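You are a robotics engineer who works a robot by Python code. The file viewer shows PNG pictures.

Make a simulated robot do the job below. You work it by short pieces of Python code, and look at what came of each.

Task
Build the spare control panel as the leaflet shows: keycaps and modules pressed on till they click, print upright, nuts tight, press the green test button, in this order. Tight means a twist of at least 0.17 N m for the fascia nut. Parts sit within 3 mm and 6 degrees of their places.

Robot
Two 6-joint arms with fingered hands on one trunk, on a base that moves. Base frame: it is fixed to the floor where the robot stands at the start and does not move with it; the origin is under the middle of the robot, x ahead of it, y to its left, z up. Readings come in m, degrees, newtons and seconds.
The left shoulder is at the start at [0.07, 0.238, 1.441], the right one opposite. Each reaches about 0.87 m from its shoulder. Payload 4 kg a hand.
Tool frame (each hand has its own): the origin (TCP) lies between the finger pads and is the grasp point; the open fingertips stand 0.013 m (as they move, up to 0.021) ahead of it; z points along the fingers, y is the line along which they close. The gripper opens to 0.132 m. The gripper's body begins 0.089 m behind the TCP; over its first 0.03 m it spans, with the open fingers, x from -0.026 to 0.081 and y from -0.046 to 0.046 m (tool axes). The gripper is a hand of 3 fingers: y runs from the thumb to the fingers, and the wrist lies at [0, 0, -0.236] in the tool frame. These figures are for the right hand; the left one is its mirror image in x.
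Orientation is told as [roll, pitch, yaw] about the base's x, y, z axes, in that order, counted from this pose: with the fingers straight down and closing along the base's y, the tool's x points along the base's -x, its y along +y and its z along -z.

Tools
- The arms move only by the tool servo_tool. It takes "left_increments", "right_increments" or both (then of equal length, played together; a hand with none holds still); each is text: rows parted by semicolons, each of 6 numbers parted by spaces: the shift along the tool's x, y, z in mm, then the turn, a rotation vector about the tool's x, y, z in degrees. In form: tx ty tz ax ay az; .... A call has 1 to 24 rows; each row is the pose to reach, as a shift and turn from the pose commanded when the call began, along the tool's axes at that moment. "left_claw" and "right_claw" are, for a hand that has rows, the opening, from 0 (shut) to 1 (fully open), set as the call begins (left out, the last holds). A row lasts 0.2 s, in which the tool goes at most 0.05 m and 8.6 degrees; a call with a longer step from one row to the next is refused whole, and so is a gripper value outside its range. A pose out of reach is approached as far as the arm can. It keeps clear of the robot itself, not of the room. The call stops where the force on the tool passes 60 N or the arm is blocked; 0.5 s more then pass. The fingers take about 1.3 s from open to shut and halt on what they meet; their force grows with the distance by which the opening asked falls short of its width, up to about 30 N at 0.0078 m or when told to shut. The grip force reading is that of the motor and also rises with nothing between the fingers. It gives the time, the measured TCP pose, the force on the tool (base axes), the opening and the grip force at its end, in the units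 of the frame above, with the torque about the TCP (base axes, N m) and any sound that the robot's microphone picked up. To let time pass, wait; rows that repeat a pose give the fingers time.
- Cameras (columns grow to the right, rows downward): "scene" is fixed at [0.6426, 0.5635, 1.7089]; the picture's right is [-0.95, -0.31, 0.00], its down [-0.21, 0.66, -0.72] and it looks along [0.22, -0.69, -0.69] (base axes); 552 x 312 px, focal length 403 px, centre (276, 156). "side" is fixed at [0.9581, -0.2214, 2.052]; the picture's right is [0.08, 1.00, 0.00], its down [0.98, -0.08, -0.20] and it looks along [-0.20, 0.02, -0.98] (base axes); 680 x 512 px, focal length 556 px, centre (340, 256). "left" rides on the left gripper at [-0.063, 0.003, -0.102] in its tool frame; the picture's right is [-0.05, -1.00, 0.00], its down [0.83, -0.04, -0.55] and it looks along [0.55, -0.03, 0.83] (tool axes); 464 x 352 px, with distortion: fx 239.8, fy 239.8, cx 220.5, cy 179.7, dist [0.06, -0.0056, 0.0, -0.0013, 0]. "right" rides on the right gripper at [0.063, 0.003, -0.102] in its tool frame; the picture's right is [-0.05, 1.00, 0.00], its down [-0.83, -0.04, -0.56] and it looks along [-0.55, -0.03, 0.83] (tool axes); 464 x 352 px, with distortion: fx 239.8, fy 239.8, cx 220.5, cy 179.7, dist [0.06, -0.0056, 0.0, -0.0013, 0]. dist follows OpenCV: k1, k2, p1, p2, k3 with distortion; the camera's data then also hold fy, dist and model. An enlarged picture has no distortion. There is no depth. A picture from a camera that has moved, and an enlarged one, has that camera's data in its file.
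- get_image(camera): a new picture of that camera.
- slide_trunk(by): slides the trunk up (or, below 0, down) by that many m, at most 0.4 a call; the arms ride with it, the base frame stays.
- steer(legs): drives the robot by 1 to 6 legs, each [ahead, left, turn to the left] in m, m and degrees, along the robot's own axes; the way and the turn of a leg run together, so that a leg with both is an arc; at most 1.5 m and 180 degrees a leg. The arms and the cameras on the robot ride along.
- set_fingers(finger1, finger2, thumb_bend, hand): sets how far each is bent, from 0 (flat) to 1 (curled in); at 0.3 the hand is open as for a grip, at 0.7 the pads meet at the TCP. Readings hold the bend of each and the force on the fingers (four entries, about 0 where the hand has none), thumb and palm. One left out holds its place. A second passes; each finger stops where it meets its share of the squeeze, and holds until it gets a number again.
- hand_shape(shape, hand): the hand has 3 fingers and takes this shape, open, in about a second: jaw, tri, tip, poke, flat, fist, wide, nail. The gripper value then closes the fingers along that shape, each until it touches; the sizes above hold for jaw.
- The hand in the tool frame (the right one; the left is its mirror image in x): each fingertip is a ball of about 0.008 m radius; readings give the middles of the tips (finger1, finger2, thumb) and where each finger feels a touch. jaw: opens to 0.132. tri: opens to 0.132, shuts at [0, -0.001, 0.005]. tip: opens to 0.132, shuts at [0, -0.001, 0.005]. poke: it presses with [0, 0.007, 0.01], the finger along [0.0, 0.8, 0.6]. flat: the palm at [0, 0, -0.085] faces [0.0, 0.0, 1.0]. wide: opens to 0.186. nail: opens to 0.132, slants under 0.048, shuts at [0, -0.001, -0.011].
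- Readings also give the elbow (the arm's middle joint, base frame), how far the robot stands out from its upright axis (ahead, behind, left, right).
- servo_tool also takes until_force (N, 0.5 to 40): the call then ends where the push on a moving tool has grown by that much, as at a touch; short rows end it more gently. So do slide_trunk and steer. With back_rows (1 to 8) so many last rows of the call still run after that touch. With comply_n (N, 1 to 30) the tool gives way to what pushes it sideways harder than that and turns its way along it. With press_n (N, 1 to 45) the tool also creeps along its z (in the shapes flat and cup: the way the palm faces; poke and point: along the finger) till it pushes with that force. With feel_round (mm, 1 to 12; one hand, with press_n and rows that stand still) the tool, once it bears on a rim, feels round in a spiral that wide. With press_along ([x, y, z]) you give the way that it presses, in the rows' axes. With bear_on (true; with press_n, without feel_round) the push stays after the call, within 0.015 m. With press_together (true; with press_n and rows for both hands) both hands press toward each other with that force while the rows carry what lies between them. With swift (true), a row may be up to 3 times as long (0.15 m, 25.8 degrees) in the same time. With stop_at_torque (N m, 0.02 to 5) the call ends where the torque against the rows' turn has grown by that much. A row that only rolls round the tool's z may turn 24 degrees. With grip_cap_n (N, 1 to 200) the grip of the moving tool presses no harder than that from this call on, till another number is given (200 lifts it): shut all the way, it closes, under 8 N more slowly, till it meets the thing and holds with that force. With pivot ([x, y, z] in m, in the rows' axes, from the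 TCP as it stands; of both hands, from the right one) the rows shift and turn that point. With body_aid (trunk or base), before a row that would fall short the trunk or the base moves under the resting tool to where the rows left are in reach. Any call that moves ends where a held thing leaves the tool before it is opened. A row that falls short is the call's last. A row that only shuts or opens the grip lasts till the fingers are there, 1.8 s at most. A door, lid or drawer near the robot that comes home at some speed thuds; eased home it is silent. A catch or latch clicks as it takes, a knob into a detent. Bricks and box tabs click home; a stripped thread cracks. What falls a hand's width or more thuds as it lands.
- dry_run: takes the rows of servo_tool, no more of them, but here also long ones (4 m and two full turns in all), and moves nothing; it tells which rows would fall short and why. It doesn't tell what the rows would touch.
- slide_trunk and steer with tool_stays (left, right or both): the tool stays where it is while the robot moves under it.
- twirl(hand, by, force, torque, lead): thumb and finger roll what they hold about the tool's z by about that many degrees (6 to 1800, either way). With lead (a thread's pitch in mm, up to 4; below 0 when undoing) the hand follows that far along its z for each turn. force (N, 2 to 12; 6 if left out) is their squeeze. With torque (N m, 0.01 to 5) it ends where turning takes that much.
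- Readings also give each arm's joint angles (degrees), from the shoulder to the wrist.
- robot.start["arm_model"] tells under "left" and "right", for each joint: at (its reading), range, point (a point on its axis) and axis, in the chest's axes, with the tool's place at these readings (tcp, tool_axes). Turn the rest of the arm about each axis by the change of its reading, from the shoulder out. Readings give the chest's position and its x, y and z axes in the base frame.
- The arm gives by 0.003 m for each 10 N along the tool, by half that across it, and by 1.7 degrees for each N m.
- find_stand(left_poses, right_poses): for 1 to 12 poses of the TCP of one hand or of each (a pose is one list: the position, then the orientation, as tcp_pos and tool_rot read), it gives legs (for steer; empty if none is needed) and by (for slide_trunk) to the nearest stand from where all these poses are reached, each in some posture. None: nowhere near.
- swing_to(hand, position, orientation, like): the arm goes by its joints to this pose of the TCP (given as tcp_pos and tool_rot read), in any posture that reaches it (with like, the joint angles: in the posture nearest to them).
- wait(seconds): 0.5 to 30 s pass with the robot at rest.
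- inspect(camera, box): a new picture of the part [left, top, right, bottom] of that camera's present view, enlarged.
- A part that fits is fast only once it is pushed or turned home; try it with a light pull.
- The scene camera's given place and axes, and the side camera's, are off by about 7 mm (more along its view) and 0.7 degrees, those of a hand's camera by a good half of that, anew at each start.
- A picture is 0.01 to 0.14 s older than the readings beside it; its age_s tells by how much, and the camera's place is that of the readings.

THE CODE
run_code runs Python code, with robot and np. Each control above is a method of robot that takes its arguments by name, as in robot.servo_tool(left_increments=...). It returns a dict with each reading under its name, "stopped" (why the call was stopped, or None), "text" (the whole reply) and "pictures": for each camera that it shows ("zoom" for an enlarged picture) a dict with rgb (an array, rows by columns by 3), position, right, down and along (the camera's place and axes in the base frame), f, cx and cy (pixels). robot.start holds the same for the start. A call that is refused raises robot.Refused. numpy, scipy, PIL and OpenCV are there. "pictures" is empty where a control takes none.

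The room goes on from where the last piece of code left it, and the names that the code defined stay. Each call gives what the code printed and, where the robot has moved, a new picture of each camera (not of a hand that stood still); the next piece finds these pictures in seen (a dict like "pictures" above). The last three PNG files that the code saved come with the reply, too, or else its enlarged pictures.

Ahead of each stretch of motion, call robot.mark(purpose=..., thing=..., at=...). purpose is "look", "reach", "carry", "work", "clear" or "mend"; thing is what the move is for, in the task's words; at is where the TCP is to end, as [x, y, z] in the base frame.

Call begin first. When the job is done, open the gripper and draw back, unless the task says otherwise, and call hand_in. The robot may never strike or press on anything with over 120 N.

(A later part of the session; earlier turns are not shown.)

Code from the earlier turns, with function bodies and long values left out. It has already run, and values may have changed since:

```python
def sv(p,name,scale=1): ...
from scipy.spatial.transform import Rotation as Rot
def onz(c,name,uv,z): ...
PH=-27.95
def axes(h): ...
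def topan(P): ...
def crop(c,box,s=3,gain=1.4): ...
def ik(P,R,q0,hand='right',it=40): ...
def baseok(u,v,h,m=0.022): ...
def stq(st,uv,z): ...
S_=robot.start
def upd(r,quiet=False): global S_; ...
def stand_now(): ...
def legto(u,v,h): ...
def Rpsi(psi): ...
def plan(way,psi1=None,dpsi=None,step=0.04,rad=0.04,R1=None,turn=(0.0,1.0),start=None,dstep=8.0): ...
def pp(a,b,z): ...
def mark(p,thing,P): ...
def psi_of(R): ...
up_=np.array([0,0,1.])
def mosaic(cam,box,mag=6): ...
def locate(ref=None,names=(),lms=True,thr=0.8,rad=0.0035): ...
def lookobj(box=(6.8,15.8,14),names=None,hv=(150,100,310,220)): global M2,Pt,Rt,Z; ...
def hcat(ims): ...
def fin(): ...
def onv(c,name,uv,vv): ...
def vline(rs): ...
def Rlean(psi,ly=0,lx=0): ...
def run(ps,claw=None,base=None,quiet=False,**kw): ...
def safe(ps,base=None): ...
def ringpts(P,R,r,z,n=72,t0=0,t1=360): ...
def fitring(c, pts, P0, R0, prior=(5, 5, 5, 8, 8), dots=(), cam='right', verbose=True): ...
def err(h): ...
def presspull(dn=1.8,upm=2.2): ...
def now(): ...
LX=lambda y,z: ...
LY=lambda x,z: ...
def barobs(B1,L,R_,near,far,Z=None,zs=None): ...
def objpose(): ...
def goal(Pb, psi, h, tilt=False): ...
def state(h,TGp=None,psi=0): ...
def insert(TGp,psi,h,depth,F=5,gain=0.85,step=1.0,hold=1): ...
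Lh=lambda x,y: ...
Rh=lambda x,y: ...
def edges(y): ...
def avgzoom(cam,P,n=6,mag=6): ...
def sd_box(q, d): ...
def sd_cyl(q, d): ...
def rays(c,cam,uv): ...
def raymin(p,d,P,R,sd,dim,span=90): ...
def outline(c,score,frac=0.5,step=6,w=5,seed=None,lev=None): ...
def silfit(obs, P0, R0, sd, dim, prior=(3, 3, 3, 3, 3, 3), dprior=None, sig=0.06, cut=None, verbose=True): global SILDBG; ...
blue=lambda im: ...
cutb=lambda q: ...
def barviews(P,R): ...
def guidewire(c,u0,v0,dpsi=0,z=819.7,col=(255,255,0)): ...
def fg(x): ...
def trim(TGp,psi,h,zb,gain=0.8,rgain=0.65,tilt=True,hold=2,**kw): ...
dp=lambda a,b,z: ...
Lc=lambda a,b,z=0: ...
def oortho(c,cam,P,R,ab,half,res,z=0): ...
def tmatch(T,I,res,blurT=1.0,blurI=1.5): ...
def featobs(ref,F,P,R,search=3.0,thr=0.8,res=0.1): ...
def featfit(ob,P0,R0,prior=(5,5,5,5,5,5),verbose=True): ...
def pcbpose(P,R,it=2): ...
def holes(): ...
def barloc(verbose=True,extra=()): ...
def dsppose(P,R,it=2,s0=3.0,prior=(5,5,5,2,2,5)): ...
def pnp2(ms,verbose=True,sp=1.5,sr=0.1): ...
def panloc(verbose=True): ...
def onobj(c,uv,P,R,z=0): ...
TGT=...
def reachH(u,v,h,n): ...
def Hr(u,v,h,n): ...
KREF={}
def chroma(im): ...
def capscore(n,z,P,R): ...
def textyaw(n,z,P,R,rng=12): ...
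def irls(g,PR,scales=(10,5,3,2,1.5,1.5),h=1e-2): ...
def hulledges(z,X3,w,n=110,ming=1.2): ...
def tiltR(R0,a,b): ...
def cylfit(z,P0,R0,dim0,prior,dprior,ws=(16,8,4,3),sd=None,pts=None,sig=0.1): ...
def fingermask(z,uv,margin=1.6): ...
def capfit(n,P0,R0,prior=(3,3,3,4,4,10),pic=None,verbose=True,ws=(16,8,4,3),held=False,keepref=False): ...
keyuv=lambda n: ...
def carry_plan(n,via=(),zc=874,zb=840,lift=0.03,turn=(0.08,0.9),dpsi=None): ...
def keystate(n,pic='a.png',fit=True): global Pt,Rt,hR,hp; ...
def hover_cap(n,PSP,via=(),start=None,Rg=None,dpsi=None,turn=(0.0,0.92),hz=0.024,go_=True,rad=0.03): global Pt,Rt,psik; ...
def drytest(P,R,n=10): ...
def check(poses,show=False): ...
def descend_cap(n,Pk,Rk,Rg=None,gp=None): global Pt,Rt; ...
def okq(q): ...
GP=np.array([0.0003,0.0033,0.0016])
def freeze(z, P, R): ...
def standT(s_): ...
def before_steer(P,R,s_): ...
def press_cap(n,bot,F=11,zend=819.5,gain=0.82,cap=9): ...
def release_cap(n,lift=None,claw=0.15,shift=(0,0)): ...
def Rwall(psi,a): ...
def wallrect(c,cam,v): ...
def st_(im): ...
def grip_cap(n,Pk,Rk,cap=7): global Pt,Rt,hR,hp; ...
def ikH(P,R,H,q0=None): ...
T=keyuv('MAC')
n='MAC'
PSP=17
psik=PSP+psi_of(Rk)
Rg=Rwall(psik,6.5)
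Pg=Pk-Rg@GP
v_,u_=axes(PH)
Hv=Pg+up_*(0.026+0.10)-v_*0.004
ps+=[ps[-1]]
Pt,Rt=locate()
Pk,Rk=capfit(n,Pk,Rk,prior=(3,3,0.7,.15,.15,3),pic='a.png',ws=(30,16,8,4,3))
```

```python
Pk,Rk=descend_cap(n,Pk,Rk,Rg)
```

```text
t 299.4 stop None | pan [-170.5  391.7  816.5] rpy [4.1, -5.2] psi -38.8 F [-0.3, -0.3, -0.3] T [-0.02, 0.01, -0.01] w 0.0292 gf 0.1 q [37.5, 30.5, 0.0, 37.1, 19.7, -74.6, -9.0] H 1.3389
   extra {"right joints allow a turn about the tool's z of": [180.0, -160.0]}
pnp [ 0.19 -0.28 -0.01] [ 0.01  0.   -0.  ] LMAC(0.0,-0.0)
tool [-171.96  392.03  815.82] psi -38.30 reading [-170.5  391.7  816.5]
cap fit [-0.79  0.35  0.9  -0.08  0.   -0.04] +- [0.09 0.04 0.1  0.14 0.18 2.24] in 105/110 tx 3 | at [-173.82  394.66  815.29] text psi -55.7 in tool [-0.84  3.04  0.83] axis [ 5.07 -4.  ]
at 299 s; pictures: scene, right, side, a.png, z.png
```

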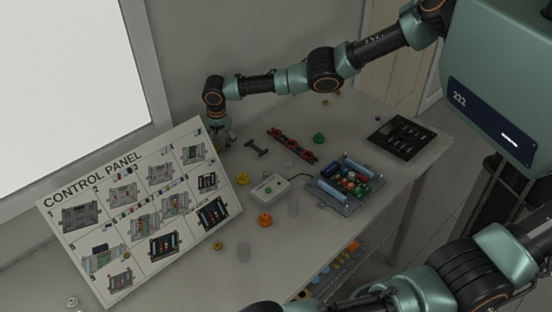

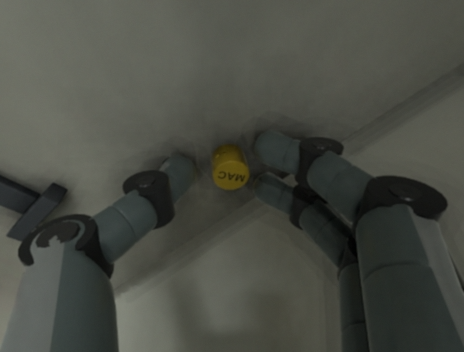

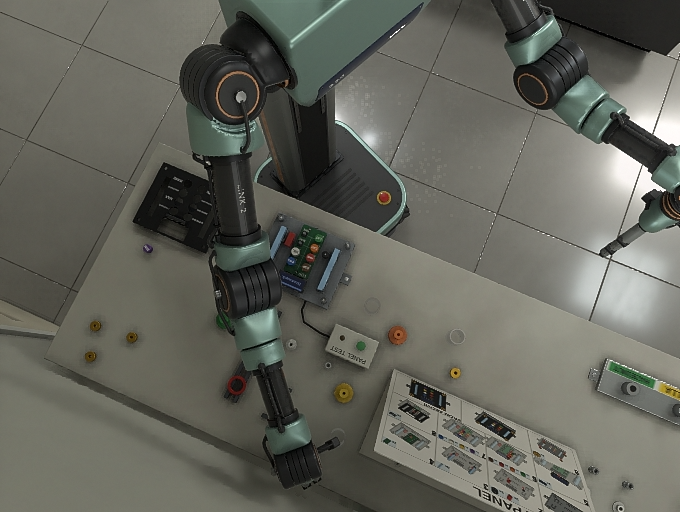

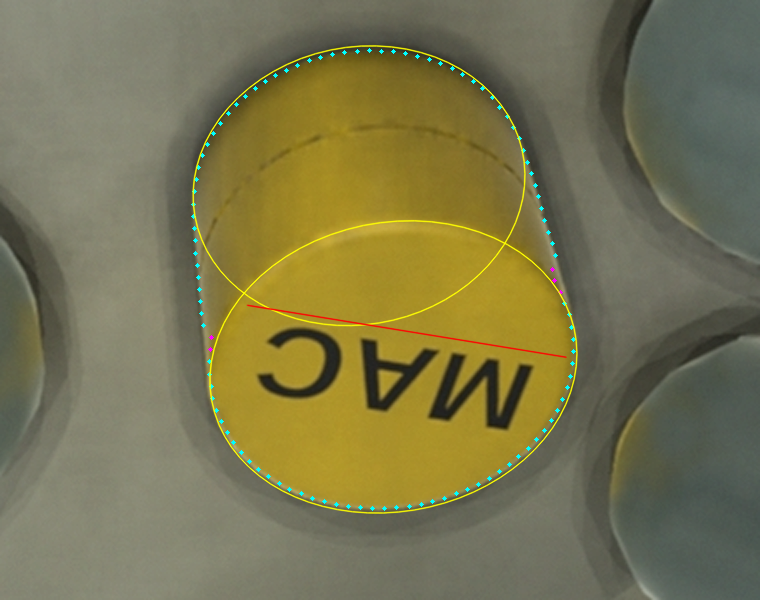

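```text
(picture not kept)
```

```python
Pk,Rk=grip_cap(n,Pk,Rk)
```

```text
t 301.9 stop None | pan [-169.4  390.9  817.1] rpy [4.0, -5.1] psi -38.6 F [-0.3, -0.4, 0.1] T [-0.01, -0.04, -0.03] w 0.0092 gf 7.5 q [37.4, 30.6, 0.0, 37.1, 19.7, -74.7, -9.1] H 1.3389
   extra {'left_mean force': [0.1, -0.13, 0.06], 'right_mean force': [0.25, 0.17, 0.0], 'right_touch': [[0.0073, 0.0068, 0.0064], [-0.0072, 0.0084, 0.005], [-0.0012, -0.0071, 0.004]], "right joints allow a turn about the tool's z of": [180.0, -160.0]}
no landmarks
tool [-172.34  392.25  817.11] psi -38.37 reading [-169.4  390.9  817.1]
cap fit [-1.54 -0.26  0.11  0.4  -0.87 -2.69] +- [0.11 0.05 0.14 0.21 0.22 0.26] in 44/44 tx 3 | at [-173.69  394.81  816.39] text psi -53.1 in tool [-1.08  2.58  1.01] axis [ 4.34 -4.62]
[[0.0124, 0.011, 0.0051], [-0.0122, 0.0119, 0.0046], [0.0003, -0.0138, 0.004]] [3.0, 2.6, 0.1, 0.1, 5.9, 0.1]
at 302 s; pictures: scene, right, side, a.png, z.png
```

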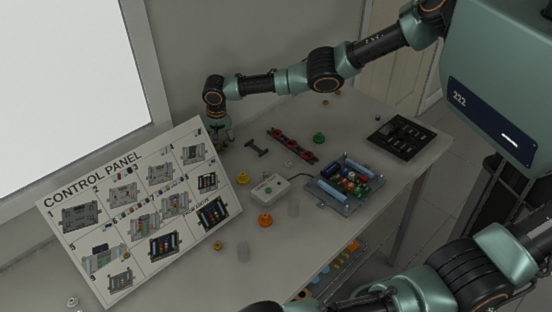

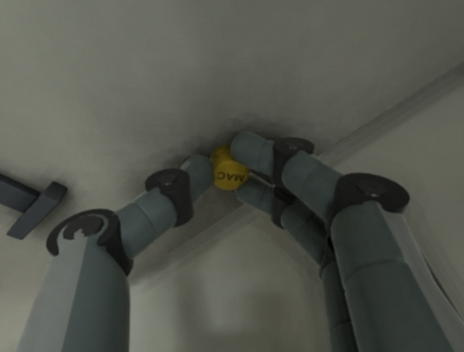

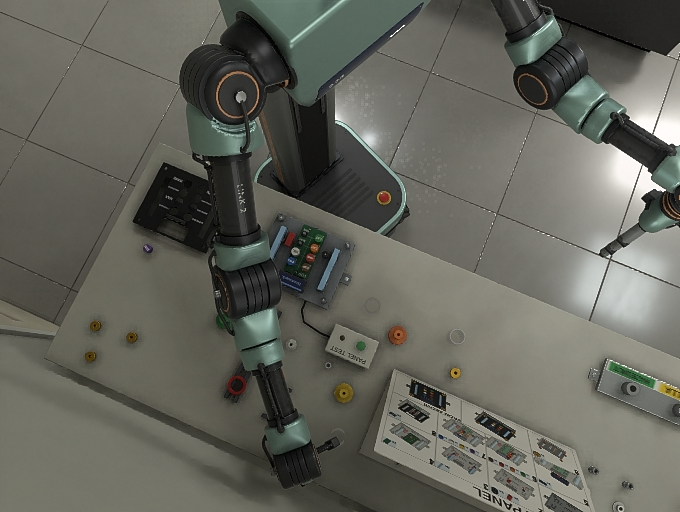

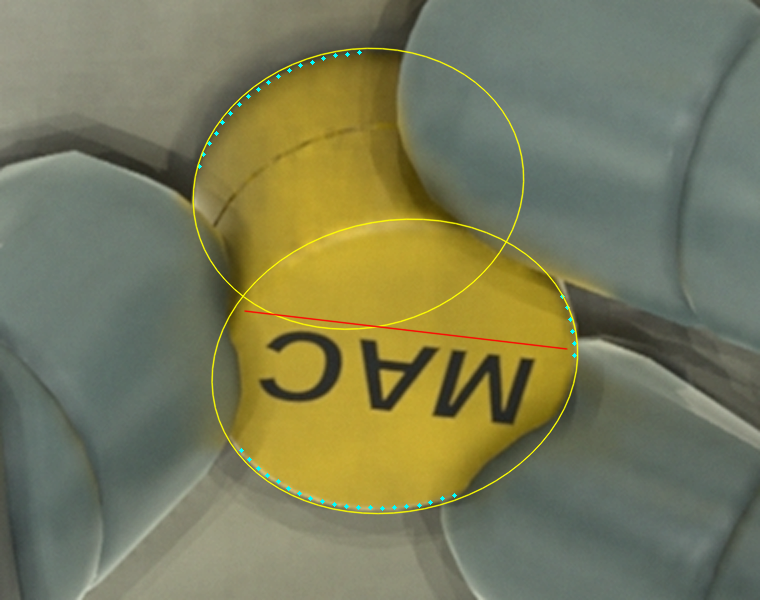

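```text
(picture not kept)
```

```python
for k in ['RIN','keyRIN','keyMAC','fas','fasP','n1','n2','n3','n4','sFL','sFR','sNL','sNR','btn']: print(k,TGT[k])
names=['keyMAC','RIN','keyRIN','fas','fasP','n1','n2','n3','sFR','sNR','sFL','sNL']
res=[]
import time; t0=time.time()
for u in np.arange(0.16,0.36,0.02):
  for v in np.arange(-0.45,-0.32,0.015):
    for h in (45,50,55,60,65,70,75,80):
      if not baseok(u,v,h): continue
      for H in (1.43,1.46,1.49):
        ok=[k for k in names if okq(stq((u,v,h,H),TGT[k][0],TGT[k][1])) and okq(stq((u,v,h,H),TGT[k][0],TGT[k][2]))]
        res.append((len(ok),round(u,3),round(v,3),h,H,[k for k in names if k not in ok]))
res.sort(key=lambda x:-x[0])
for x in res[:30]: print(x)
print(time.time()-t0)
```

```text
RIN ((336, 116), 0.817, 0.85)
keyRIN ((22, -54), 0.843, 0.875)
keyMAC ((22, -30), 0.843, 0.875)
fas ((302, 22), 0.83, 0.86)
fasP ((0, 27), 0.845, 0.88)
n1 ((361, 319), 0.815, 0.85)
n2 ((276, 310), 0.815, 0.85)
n3 ((339, 365), 0.815, 0.85)
n4 ((-410, 97), 0.815, 0.87)
sFL ((-83, 68), 0.845, 0.87)
sFR ((83, 68), 0.845, 0.87)
sNL ((-83, -68), 0.845, 0.87)
sNR ((83, -68), 0.845, 0.87)
btn ((-198, 126), 0.85, 0.88)
(11, np.float64(0.3), np.float64(-0.405), 70, 1.46, ['n3'])
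(11, np.float64(0.3), np.float64(-0.375), 75, 1.49, ['n3'])
(11, np.float64(0.3), np.float64(-0.36), 75, 1.49, ['n3'])
(11, np.float64(0.32), np.float64(-0.405), 70, 1.46, ['n3'])
(11, np.float64(0.32), np.float64(-0.375), 75, 1.49, ['n3'])
(11, np.float64(0.32), np.float64(-0.33), 80, 1.49, ['RIN'])
(11, np.float64(0.34), np.float64(-0.42), 70, 1.43, ['n3'])
(11, np.float64(0.34), np.float64(-0.405), 75, 1.46, ['n3'])
(11, np.float64(0.34), np.float64(-0.39), 75, 1.46, ['n3'])
(11, np.float64(0.34), np.float64(-0.375), 75, 1.43, ['RIN'])
(11, np.float64(0.34), np.float64(-0.375), 75, 1.46, ['n3'])
(11, np.float64(0.34), np.float64(-0.375), 75, 1.49, ['n3'])
(11, np.float64(0.34), np.float64(-0.375), 80, 1.49, ['n3'])
(11, np.float64(0.34), np.float64(-0.36), 75, 1.46, ['sNL'])
(11, np.float64(0.34), np.float64(-0.36), 80, 1.49, ['n3'])
(11, np.float64(0.34), np.float64(-0.33), 80, 1.49, ['RIN'])
(10, np.float64(0.24), np.float64(-0.42), 60, 1.43, ['n3', 'sNL'])
(10, np.float64(0.26), np.float64(-0.39), 65, 1.46, ['n3', 'sNL'])
(10, np.float64(0.26), np.float64(-0.39), 70, 1.49, ['n1', 'n3'])
(10, np.float64(0.26), np.float64(-0.36), 70, 1.49, ['n3', 'sNL'])
(10, np.float64(0.28), np.float64(-0.42), 65, 1.43, ['n3', 'sNL'])
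(10, np.float64(0.28), np.float64(-0.405), 65, 1.46, ['n3', 'sNL'])
(10, np.float64(0.28), np.float64(-0.405), 70, 1.46, ['RIN', 'n3'])
(10, np.float64(0.28), np.float64(-0.375), 70, 1.49, ['n3', 'sNL'])
(10, np.float64(0.28), np.float64(-0.375), 75, 1.43, ['RIN', 'fas'])
(10, np.float64(0.28), np.float64(-0.36), 70, 1.49, ['n3', 'sNL'])
(10, np.float64(0.3), np.float64(-0.42), 65, 1.43, ['n3', 'sNL'])
(10, np.float64(0.3), np.float64(-0.405), 65, 1.43, ['n3', 'sNL'])
(10, np.float64(0.3), np.float64(-0.405), 65, 1.46, ['n3', 'sNL'])
(10, np.float64(0.3), np.float64(-0.39), 70, 1.46, ['n3', 'sNL'])
4.832195281982422
at 302 s; pictures: none, as the robot has not moved
```

```python
def chestS(s_):
    M_=standT(s_)@np.linalg.inv(standT(stand_now())); C=M_[:3,:3]@np.array(S_['chest position'])+M_[:3,3]; C[2]=s_[3]; A=M_[:3,:3]@np.array(S_['chest axes']).T; return C,A
def ikS(P,R,s_,q0=None):
    C,A=chestS(s_); q=np.array([-30,30,0,100,30,-70,0.]) if q0 is None else np.array(q0,float)
    for i in range(3): q,e=ik(A.T@(P-C),A.T@R,q)
    return q,e
def showS(s_,L):
    print('stand',s_, baseok(*s_[:3]))
    for nm,P,R in L:
        q,e=ikS(P,R,s_); print('  %-7s'%nm,np.round(q).astype(int),'%.4f'%e if e>0.001 else '')
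T=keyuv('MAC'); PgM,RgM=goal(pp(T[0],T[1],827),0,16,tilt=True)
Tr=keyuv('RIN')
L=[('keyMAC',PgM,RgM),('keyMAC+',PgM+up_*0.03,RgM),('RIN',pp(336,116.5,818),Rpsi(-13)),('RIN+',pp(336,116.5,850),Rpsi(-13)),('keyRIN',pp(Tr[0],Tr[1],843),Rpsi(12)),('keyRIN+',pp(Tr[0],Tr[1],873),Rpsi(12)),
 ('fas',pp(302,22,830),Rpsi(90)),('fas+',pp(302,22,880),Rpsi(90)),('fasP',pp(0,27,845),Rpsi(90)),('fasP+',pp(0,27,885),Rpsi(90)),
 ('n1',pp(361,319,812),Rpsi(0)),('n2',pp(276,310,812),Rpsi(0)),('n3',pp(339,383,812),Rwall(0,3)),
 ('sFR',pp(83,68,840),Rpsi(0)),('sNR',pp(83,-68,840),Rpsi(0)),('sFL',pp(-83,68,840),Rpsi(0)),('sNL',pp(-83,-68,840),Rpsi(0))]
for s_ in [(0.34,-0.375,75,1.46),(0.34,-0.375,75,1.42),(0.32,-0.375,73,1.47),(0.30,-0.37,72,1.47),(0.30,-0.37,72,1.40)]: showS(s_,L)
print({k:S_[k] for k in S_ if 'stands' in k or 'out' in k})
```

```text
stand (0.34, -0.375, 75, 1.46) True
  keyMAC  [ -7   1   0  92  -1 -78 -29] 
  keyMAC+ [ -8   1   0  98  -1 -84 -29] 
  RIN     [-49  47   0  95  43 -44   4] 
  RIN+    [-56  56   0 102  44 -42  14] 
  keyRIN  [ -3  -2   0  88  -2 -85 -27] 
  keyRIN+ [ -4  -2   0  94  -2 -90 -27] 
  fas     [-48  32   0 108  25 -58 -94] 
  fas+    [-55  44   0 119  28 -59 -82] 
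  fasP    [   4    9    0   79    9  -84 -106] 
  fasP+   [   3   10    0   88   10  -91 -105] 
  n1      [-23  52   0  47  78 -48 -61] 
  n2      [-12  48   0  50  63 -54 -51] 
  n3      [ 13  48   0   5  69 -48 -87] 0.0090
  sFR     [ -8  20   0  88  20 -80 -15] 
  sNR     [-15  -2   0  98  -1 -83 -15] 
  sFL     [ 24   9   0  52   8 -76 -20] 
  sNL     [ 15  -6   0  65  -6 -80 -12] 
stand (0.34, -0.375, 75, 1.42) True
  keyMAC  [ -8   1   0 100  -1 -86 -29] 
  keyMAC+ [ -8   1   0 105   0 -91 -29] 
  RIN     [-58  59   0 104  44 -40  17] 
  RIN+    [-66  87   0 112  31 -27  57] 0.1459
  keyRIN  [ -4  -2   0  96  -2 -92 -27] 
  keyRIN+ [ -4  -2   0 102  -2 -97 -27] 
  fas     [-53  41   0 117  27 -59 -85] 
  fas+    [-62  59   0 127  29 -55 -66] 
  fasP    [   3   10    0   88   10  -91 -105] 
  fasP+   [   3   11    0   95   11  -98 -104] 
  n1      [-36  60   0  60  85 -45 -53] 
  n2      [-22  55   0  62  69 -55 -43] 
  n3      [-13  55   0  38  76 -52 -66] 
  sFR     [-10  23   0  97  23 -86 -12] 
  sNR     [-16  -2   0 106  -2 -90 -15] 
  sFL     [ 21   9   0  63   9 -84 -19] 
  sNL     [ 14  -7   0  74  -7 -88 -13] 
stand (0.32, -0.375, 73, 1.47) True
  keyMAC  [ -9   0   0  91  -2 -76 -31] 
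  keyMAC+ [-10   0   0  98  -2 -82 -31] 
  RIN     [-48  45   0  93  43 -44  -1] 
  RIN+    [-54  53   0 100  44 -42   8] 
  keyRIN  [ -5  -3   0  88  -3 -83 -29] 
  keyRIN+ [ -6  -4   0  94  -4 -88 -29] 
  fas     [-48  31   0 106  25 -56 -97] 
  fas+    [-55  41   0 117  27 -58 -86] 
  fasP    [   3    7    0   79    8  -82 -108] 
  fasP+   [   1    8    0   88    8  -89 -107] 
  n1      [-18  50   0  43  76 -48 -66] 
  n2      [ -9  46   0  46  62 -54 -55] 
  n3      [ 15  46   0   2  68 -47 -91] 0.0270
  sFR     [ -9  19   0  88  19 -79 -18] 
  sNR     [-16  -3   0  97  -3 -81 -17] 
  sFL     [ 22   7   0  52   7 -75 -21] 
  sNL     [ 13  -7   0  65  -7 -79 -14] 
stand (0.3, -0.37, 72, 1.47) True
  keyMAC  [-12  -1   0  94  -2 -76 -32] 
  keyMAC+ [-13  -1   0 100  -3 -81 -32] 
  RIN     [-50  45   0  93  42 -43  -1] 
  RIN+    [-57  54   0 101  43 -40   8] 
  keyRIN  [ -8  -4   0  91  -4 -83 -30] 
  keyRIN+ [ -9  -5   0  97  -5 -88 -30] 
  fas     [-50  31   0 106  24 -55 -97] 
  fas+    [-57  42   0 117  26 -56 -86] 
  fasP    [   0    7    0   83    7  -82 -109] 
  fasP+   [  -1    8    0   91    8  -90 -108] 
  n1      [-21  50   0  44  77 -47 -66] 
  n2      [-12  47   0  49  63 -53 -55] 
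  n3      [ 14  47   0   2  69 -47 -93] 0.0193
  sFR     [-12  19   0  90  19 -79 -18] 
  sNR     [-19  -4   0 100  -3 -80 -18] 
  sFL     [ 19   7   0  58   7 -77 -22] 
  sNL     [ 10  -9   0  70  -9 -79 -15] 
stand (0.3, -0.37, 72, 1.4) True
  keyMAC  [-13  -2   0 108  -3 -89 -33] 
  keyMAC+ [-13  -2   0 113  -3 -94 -33] 
  RIN     [-66  71   0 109  40 -32  30] 0.0331
  RIN+    [-66  96   0 116  28 -23  64] 0.1312
  keyRIN  [ -9  -5   0 105  -5 -95 -31] 
  keyRIN+ [  -9   -6    0  110   -6 -101  -32] 
  fas     [-61  48   0 121  26 -55 -80] 
  fas+    [-66  86   0 134  17 -47 -34] 0.1400
  fasP    [  -2    9    0   97    9  -95 -107] 
  fasP+   [  -1   10    0  104   10 -102 -105] 
  n1      [-44  66   0  66  92 -41 -53] 
  n2      [-30  61   0  69  74 -52 -41] 
  n3      [-22  60   0  48  81 -51 -63] 
  sFR     [-14  24   0 105  23 -89 -12] 
  sNR     [-21  -5   0 114  -4 -93 -20] 
  sFL     [ 15   8   0  75   8 -91 -20] 
  sNL     [  8 -11   0  85 -10 -93 -17] 
{"right joints allow a turn about the tool's z of": [180.0, -160.0], 'stands out': [0.744, 0.271, 0.32, 0.594]}
at 302 s; pictures: none, as the robot has not moved
```

```python
sc=robot.get_image(camera='scene')['pictures']['scene']; sd_=robot.get_image(camera='side')['pictures']['side']
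z1=robot.inspect(camera='scene',box=[300,0,552,200])['pictures']['zoom']
sv(z1['rgb'],'a.png')
```

```text
at 302 s; pictures: a.png
```

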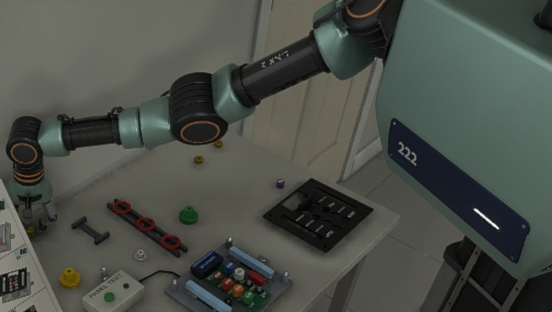

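```python
for uv in [(345,180),(380,150)]:
    print(np.round(topan(onz(z1,'scene',uv,0.0))*1000))
for uv in [(0,325),(55,340),(160,143),(47,360)]:
    print(uv,np.round(topan(onz(sd_,'side',uv,0.0))*1000),np.round(topan(onz(sd_,'side',uv,0.801))*1000))
ST3=(0.34,-0.375,75,1.47)
print(legto(*ST3[:3]))
M_=standT(ST3)@np.linalg.inv(standT(stand_now()))
print(topan(M_[:3,:3]@Pt+M_[:3,3])*1000)
# base path clearance along the arc
s0=stand_now()
for f in np.linspace(0,1,7):
    s=[s0[i]+(ST3[i]-s0[i])*f for i in range(3)]; print(np.round(s,3),baseok(*s),baseok(*s,m=0.05))
```

```text
[1507.  436.    0.]
[1821.  440.    0.]
(0, 325) [1035.  535.    0.] [562. 404. 801.]
(55, 340) [822. 502.   0.] [433. 384. 801.]
(160, 143) [ 823. -336.    0.] [ 434. -128.  801.]
(47, 360) [813. 577.   0.] [427. 429. 801.]
[-0.2360350179211107, -0.05638256012471353, 9.382518645262508]
[-48.5248 311.6815 817.1148]
[ 0.099 -0.349 65.617] True False
[ 0.139 -0.353 67.181] True False
[ 0.179 -0.357 68.745] True False
[ 0.22  -0.362 70.309] True True
[ 0.26  -0.366 71.872] True True
[ 0.3   -0.371 73.436] True True
[ 0.34  -0.375 75.   ] True True
at 302 s; pictures: none, as the robot has not moved
```

```python
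mark('carry','keycap MAC',PgM+up_*0.013)
r=upd(robot.slide_trunk(by=0.13))
print(S_['right_finger forces'])
if not r['stopped'] and S_['right_finger forces'][4]>2:
    r=upd(robot.steer(legs=[legto(*ST3[:3])]))
    print(stand_now())
    Pt,Rt=locate()
```

```text
t 304.1 stop None | pan [-169.7  390.9  945.5] rpy [4.0, -5.1] psi -38.6 F [-0.6, -0.2, -0.3] T [-0.01, 0.03, 0.01] w 0.0091 gf 7.1 q [37.4, 30.5, 0.0, 37.1, 19.7, -74.7, -9.1] H 1.4683
   extra {'right_touch': [[0.0071, 0.0064, 0.0061], [-0.007, 0.008, 0.0048], [-0.0003, -0.0066, 0.0047]]}
[3.0, 2.6, 0.1, 0.0, 5.8, 0.0]
t 306.5 stop None | pan [-41.  315.6 946.7] rpy [4.0, -5.2] psi -29.6 F [0.2, 1.2, 0.4] T [0.07, -0.03, -0.02] w 0.0091 gf 6.8 q [37.6, 30.6, 0.0, 36.9, 19.7, -74.6, -9.1] H 1.4679
   extra {'right_touch': [[0.0075, 0.0076, 0.0061], [-0.0075, 0.0074, 0.0048], [-0.0012, -0.0069, 0.006]]}
(np.float64(0.3433378706201688), np.float64(-0.37187009906817453), np.float64(74.8174813547375), 1.4679)
no landmarks
tool [-42.34 316.95 946.22] psi -29.04 reading [-41.  315.6 946.7]
at 307 s; pictures: scene, right, left, side, z.png
```

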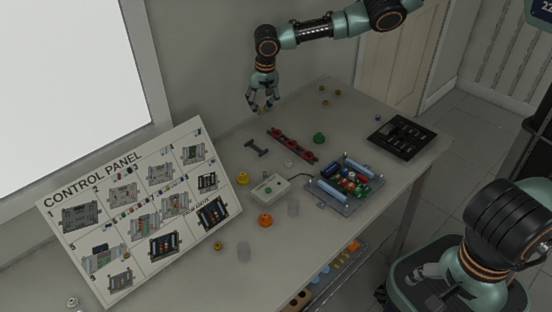

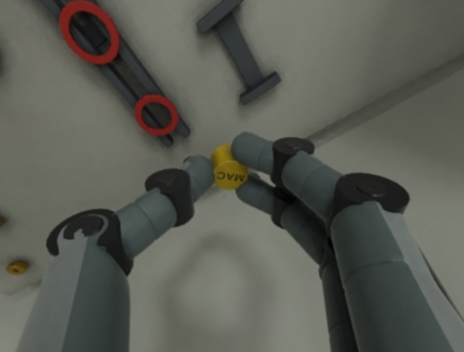

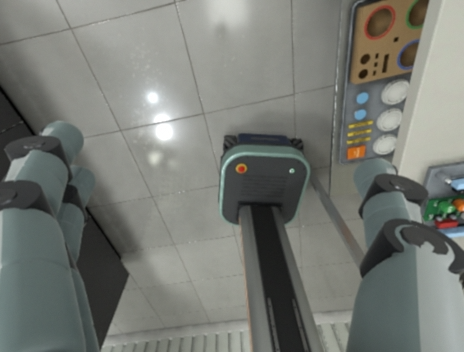

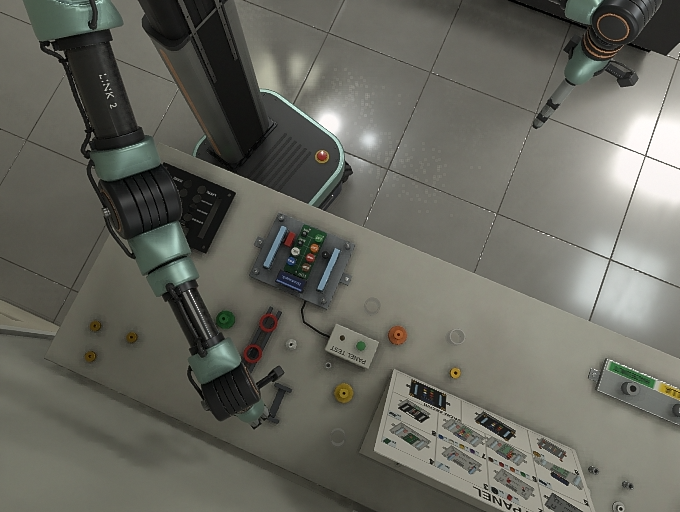

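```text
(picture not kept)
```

```python
T=keyuv(n); Pg,Rg=goal(pp(T[0],T[1],845),0,16,tilt=True); top=Pg.copy(); top[2]=0.882
ps=plan([top+v_*0.012,Pg+up_*0.004],R1=Rg,dpsi=(psi_of(Rg)-psi_of(Rt)+180)%360-180,start=(Pt,Rt),rad=0.025,turn=(0.0,0.85))+[(Pg,Rg),(Pg,Rg)]
print([tuple(int(x) for x in np.round(topan(p[0])*1000)) for p in ps])
if safe(ps):
    mark('carry','keycap MAC',Pg); r=run(ps,until_force=None) if False else run(ps)
    bot=keystate(n)
```

```text
[(-39, 299, 943), (-32, 264, 936), (-26, 228, 929), (-19, 193, 923), (-12, 158, 916), (-6, 122, 909), (1, 87, 902), (8, 51, 896), (15, 16, 889), (21, -19, 879), (21, -31, 866), (21, -31, 862), (21, -31, 862)]
rows 13 ik err 0.0001 qmin [ -7.   0.   0.  42.  -1. -85. -29.] qmax [ 34.  30.   0.  96.  22. -76.  -9.] qend [ -7.   0.   0.  94.  -1. -80. -29.]
t 310.2 stop None | pan [ 21.7 -31.2 862.1] rpy [4.5, -4.3] psi 14.1 F [-0.5, 0.2, 0.3] T [0.04, 0.0, -0.03] w 0.0088 gf 6.9 q [-7.6, 0.2, 0.0, 94.2, -1.4, -80.5, -29.2] H 1.4673
   extra {'right_touch': [[0.007, 0.0073, 0.006], [-0.008, 0.0072, 0.0048], [-0.001, -0.0068, 0.0045]], "right joints allow a turn about the tool's z of": [200.0, -140.0]}
pnp [ 0.57 -0.48 -0.67] [ 0.01 -0.18  0.26] n 10 med 0.018 out 0 tool [ 19.71 -31.44 861.8 ] psi 14.13
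cap fit [ 0.09  0.18  0.03  0.16 -0.96  0.29] +- [0.11 0.05 0.15 0.24 0.23 0.27] in 41/41 tx 3 | at [ 16.68 -31.05 861.04] text psi -0.8 in tool [-1.04  2.77  1.05] axis [ 3.45 -5.02]
bottom [ 16.78 -30.78 845.05] rot [ 0.34 -0.98  0.8 ] off [-1.62  0.12]
at 310 s; pictures: scene, right, side, a.png, z.png
```

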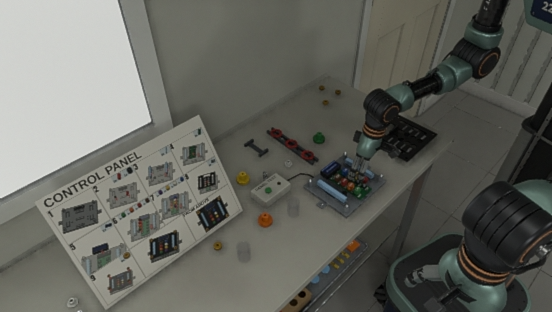

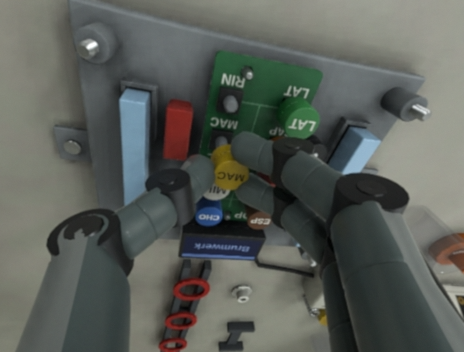

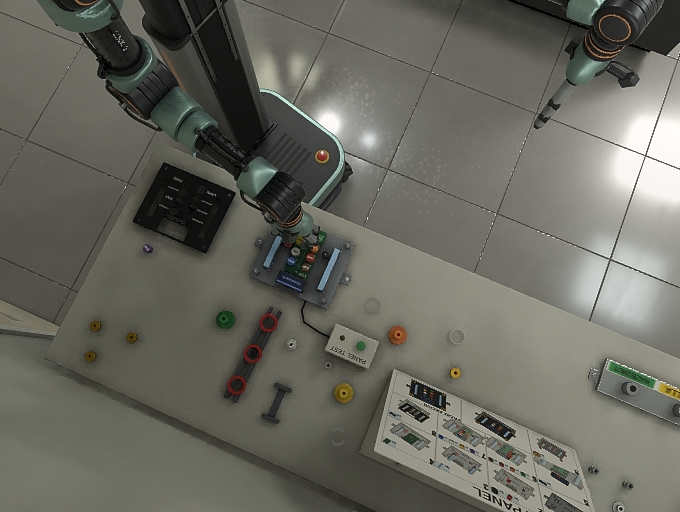

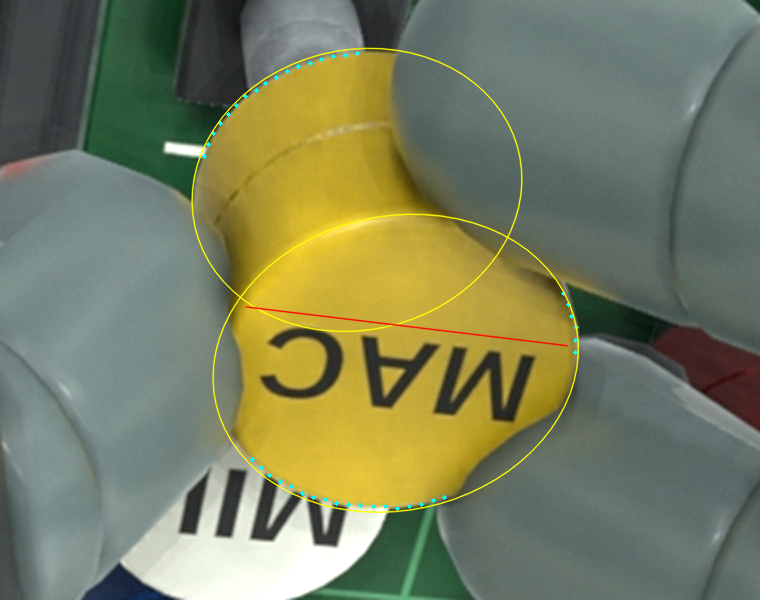

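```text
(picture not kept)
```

```python
r=press_cap(n,bot)
print(r.get('heard'))
bot=keystate(n)
```

```text
t 314.2 stop stopped in row 15 (right hand): the force on the tool changed by as much as was asked; the commanded pose now lies on the row's line, as far along as the tool got | pan [ 22.4 -31.5 842. ] rpy [4.5, -4.6] psi 14.7 F [2.1, -1.7, 2.9] T [0.0, -0.05, -0.01] w 0.0095 gf 9.1 q [-7.1, 0.0, 0.0, 90.2, -1.7, -76.7, -29.6] H 1.4673
   extra {'right_touch': [[0.006, 0.0066, 0.0045], [-0.0087, 0.0081, 0.0039], [-0.0005, -0.0072, 0.0034]], "right joints allow a turn about the tool's z of": [200.0, -140.0], 'heard': 'snap', 'stopped in row 15 (right hand)': "the force on the tool changed by as much as was asked; the commanded pose now lies on the row's line, as far along as the tool got"}
snap
pnp [-1.09  0.41 -0.84] [-0.03  0.01 -0.07] n 6 med 0.018 out 0 tool [ 21.04 -31.61 842.05] psi 15.13
cap fit [-0.42 -0.4  -1.28  0.38  0.77 -0.26] +- [0.11 0.05 0.15 0.24 0.23 0.27] in 40/40 tx 3 | at [ 18.4  -30.87 842.6 ] text psi 0.4 in tool [-1.43  2.4  -0.25] axis [ 4.29 -5.19]
bottom [ 18.55 -30.75 826.6 ] rot [ 0.53 -0.42 -0.43] off [0.14 0.15]
at 314 s; pictures: scene, right, side, a.png, z.png
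```

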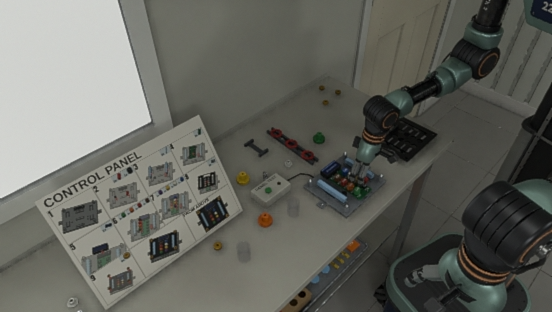

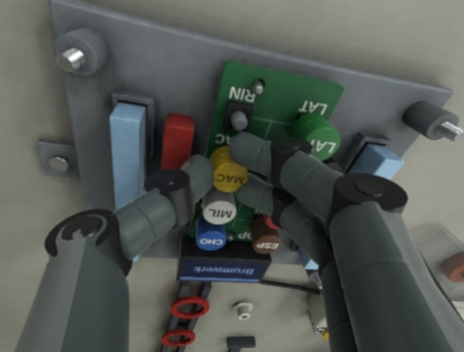

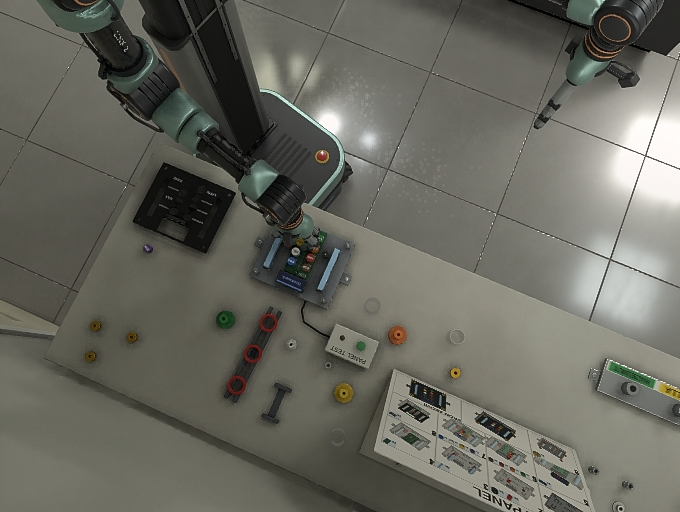

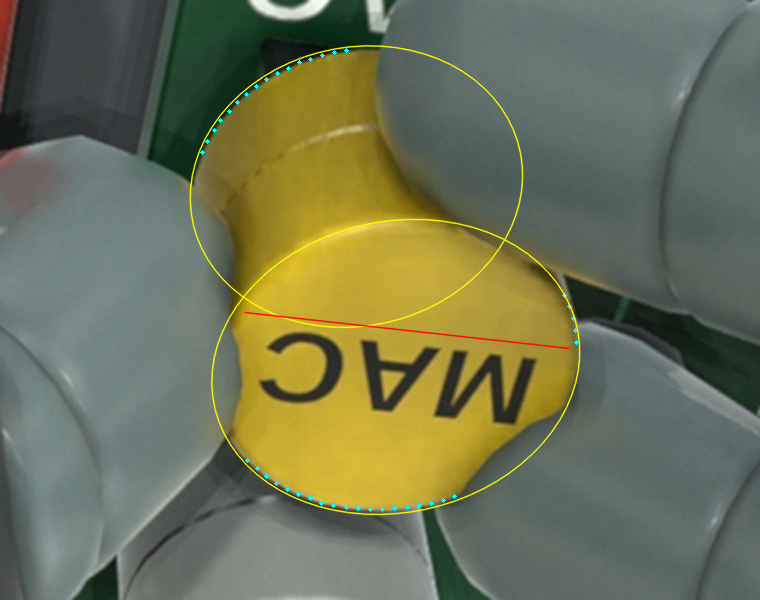

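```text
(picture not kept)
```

```python
r=release_cap(n,lift=[8,20,30])
Pt,Rt=panloc()
n='RIN'
print(topan(KREF[n][2])*1000,psi_of(KREF[n][3]))
_=hover_cap(n,12,via=[pp(120,30,875),pp(290,110,860)],start=(Pt,Rt),go_=False)
```

```text
t 315.6 stop None | pan [ 21.2 -32.8 872. ] rpy [4.5, -4.5] psi 14.7 F [-0.2, -0.1, 0.1] T [0.0, -0.01, -0.01] w 0.0203 gf 0.1 q [-8.0, -0.1, 0.0, 96.3, -1.8, -82.0, -29.8] H 1.4673
   extra {"right joints allow a turn about the tool's z of": [200.0, -140.0]}
pnp [-0.45 -0.2  -0.68] [ 0.    0.37 -0.52] n 11 med 0.040 out 0 tool [ 19.63 -32.91 871.35] psi 15.72
[336.0252 116.4644 816.5   ] -25.205279505379167
[(37, -22, 872), (70, -1, 873), (104, 20, 874), (139, 39, 873), (175, 56, 870), (211, 73, 867), (247, 90, 864), (283, 105, 860), (321, 114, 849), (339, 116, 842), (339, 116, 842)]
rows 11 ik err 0.0000 qmin [-53.   3.   0.  97.   1. -83. -28.] qmax [ -9.  51.   0. 106.  43. -43.  10.] qend [-53.  51.   0.  99.  43. -43.   8.]
at 316 s; pictures: scene, right, side, z.png
```

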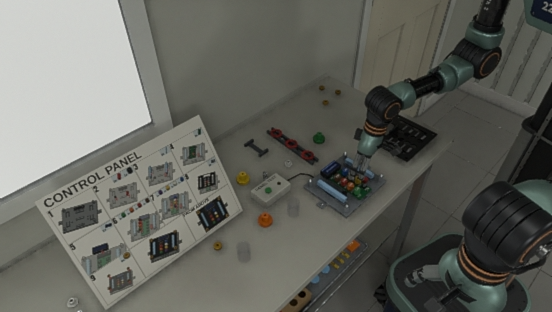

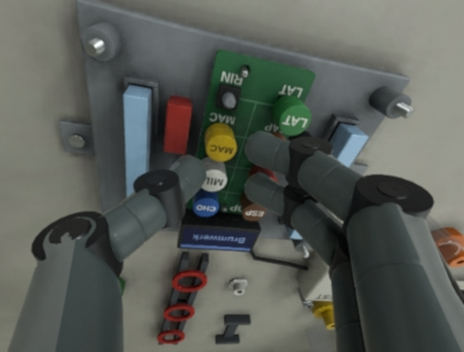

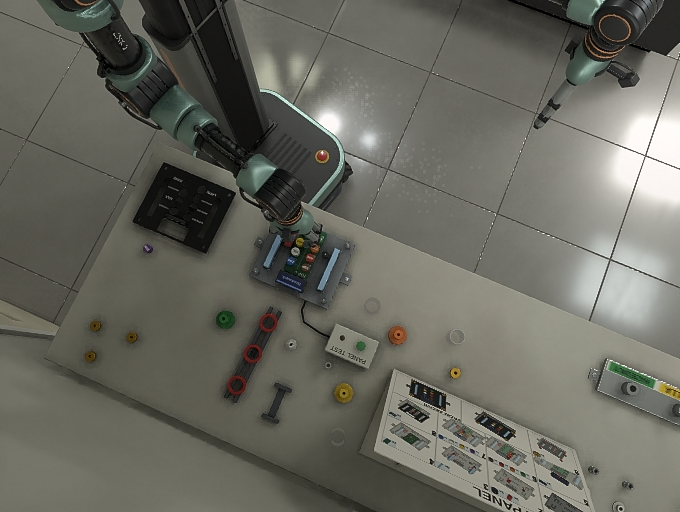

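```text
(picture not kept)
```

```python
Pk,Rk=hover_cap(n,12,via=[pp(120,30,875),pp(290,110,860)],start=(Pt,Rt))
```

```text
[(37, -22, 872), (70, -1, 873), (104, 20, 874), (139, 39, 873), (175, 56, 870), (211, 73, 867), (247, 90, 864), (283, 105, 860), (321, 114, 849), (339, 116, 842), (339, 116, 842)]
rows 11 ik err 0.0000 qmin [-53.   3.   0.  97.   1. -83. -28.] qmax [ -9.  51.   0. 106.  43. -43.  10.] qend [-53.  51.   0.  99.  43. -43.   8.]
t 319.0 stop None | pan [343.9 110.7 840. ] rpy [0.0, 0.2] psi -13.9 F [1.0, -0.4, 0.5] T [-0.05, 0.0, 0.0] w 0.0301 gf 0.0 q [-54.0, 50.6, 0.0, 99.8, 42.2, -42.6, 9.7] H 1.4681
   extra {"right joints allow a turn about the tool's z of": [160.0, -180.0]}
pnp [ 0.59 -0.53 -0.09] [0.02 0.02 0.  ] LRIN(0.0,-0.0)
tool [342.2  111.35 839.35] psi -13.76 reading [343.9 110.7 840. ]
cap fit [-0.39 -0.11  1.15 -0.02  0.   -0.06] +- [0.08 0.03 0.14 0.11 0.14 2.28] in 105/110 tx 3 | at [336.29 116.77 815.35] text psi -25.2 in tool [-3.91  6.98 24.01] axis [-0.11 -0.11]
at 319 s; pictures: scene, right, side, a.png, z.png
```

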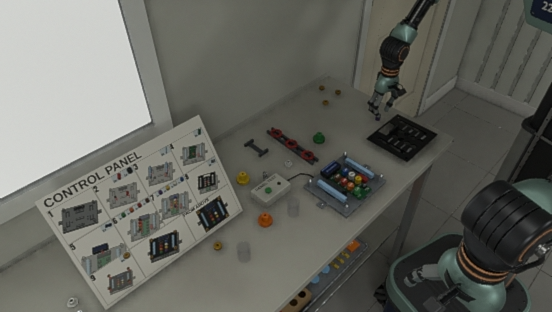

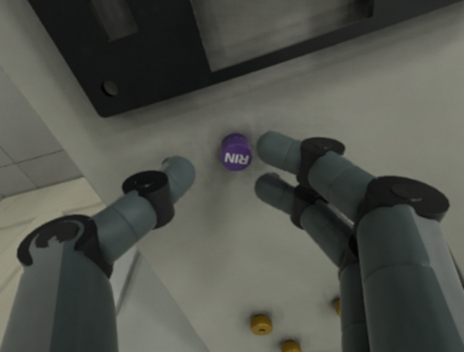

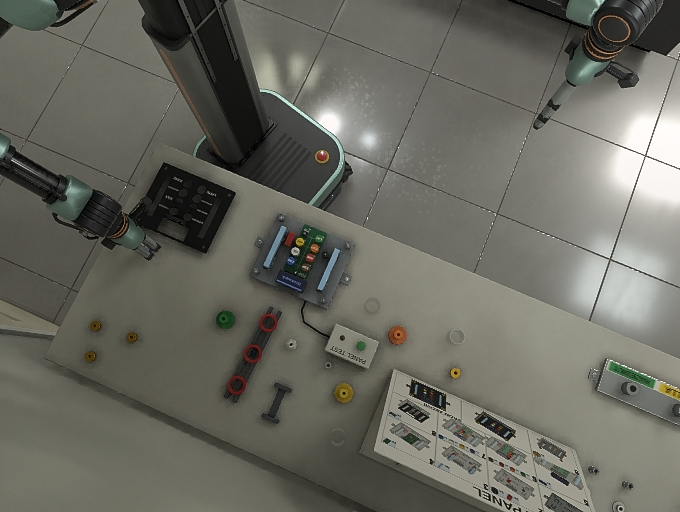

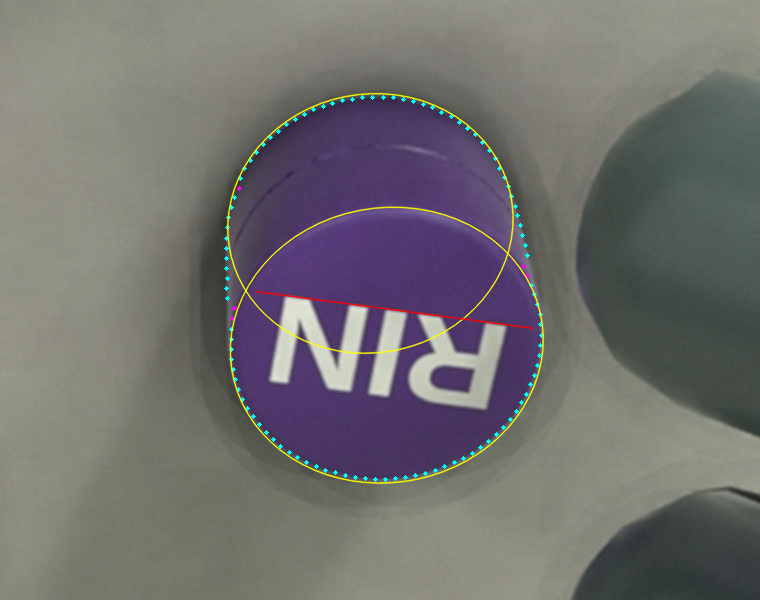

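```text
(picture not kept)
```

```python
FH1=mosaic('right',[20,0,464,125],4); POSE_FH1=(Pt.copy(),Rt.copy())
NH1=mosaic('right',[235,290,345,352],6)
sv(crop(FH1,(0,0,FH1['rgb'].shape[1],FH1['rgb'].shape[0]),0.8,2.2),'a.png') if False else None
im=np.clip(FH1['rgb'].astype(float)*2.0,0,255).astype(np.uint8); sv(im,'a.png',0.75)
sv(np.clip(NH1['rgb'].astype(float)*1.5,0,255).astype(np.uint8),'b.png')
print(FH1['rgb'].shape)
```

```text
(500, 1776, 3)
at 319 s; pictures: a.png, b.png
```

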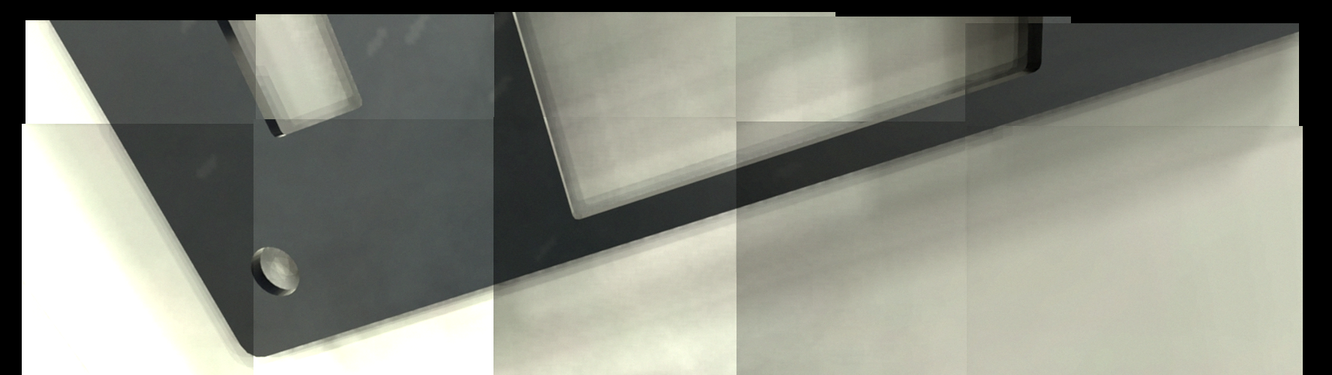

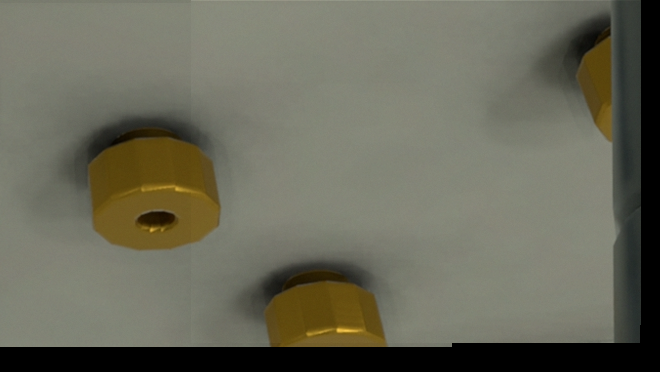

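```python
Pk,Rk=descend_cap(n,Pk,Rk,Rpsi(psik))
e=(Rt.T@(Pk-Pt)-GP)*1000; print(e)
if np.abs(e).max()<2.5:
    FH2=mosaic('right',[20,0,464,110],4); POSE_FH2=(Pt.copy(),Rt.copy())
    Pk,Rk=grip_cap(n,Pk,Rk)
```

```text
t 320.5 stop None | pan [340.8 117.  820.1] rpy [0.0, 0.3] psi -13.3 F [-0.7, 0.2, 0.1] T [-0.01, 0.0, -0.01] w 0.0301 gf 0.0 q [-48.9, 45.6, 0.0, 94.4, 42.6, -44.1, 2.5] H 1.4681
   extra {"right joints allow a turn about the tool's z of": [170.0, -170.0]}
pnp [ 0.46  0.59 -0.01] [-0.01  0.01  0.  ] LRIN(0.0,0.0)
tool [339.22 115.66 818.68] psi -13.27 reading [340.8 117.  820.1]
cap fit [ 0.31 -0.05 -0.54  0.09 -0.01 -0.06] +- [0.09 0.03 0.12 0.13 0.19 2.32] in 107/110 tx 3 | at [336.21 116.47 815.89] text psi -25.2 in tool [-0.11  3.12  2.79] axis [-0.22 -0.02]
[-0.4146 -0.1785  1.185 ]
t 322.8 stop None | pan [341.1 117.5 820.1] rpy [0.0, 0.2] psi -13.3 F [-0.5, 0.3, 0.6] T [-0.01, -0.01, 0.02] w 0.0094 gf 4.9 q [-48.9, 45.6, 0.0, 94.3, 42.6, -44.1, 2.4] H 1.4681
   extra {'left_mean force': [0.26, -0.12, 0.19], 'right_mean force': [0.1, -0.09, 0.28], 'right_touch': [[0.0056, 0.0083, 0.0053], [-0.0074, 0.0072, 0.005], [0.0001, -0.0059, 0.0037]], "right joints allow a turn about the tool's z of": [170.0, -170.0]}
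no landmarks
tool [339.83 115.58 818.36] psi -13.25 reading [341.1 117.5 820.1]
cap fit [-0.67 -0.41  1.05  1.45  0.35 -0.64] +- [0.1  0.03 0.16 0.18 0.19 0.24] in 46/46 tx 3 | at [337.2  116.47 815.59] text psi -24.5 in tool [-0.27  2.76  2.76] axis [ 0.41 -1.37]
[[0.0121, 0.0129, 0.0053], [-0.0124, 0.0114, 0.0053], [-0.0001, -0.0125, 0.0034]] [2.1, 1.8, 0.1, 0.1, 4.1, 0.0]
at 323 s; pictures: scene, right, side, a.png, z.png
```

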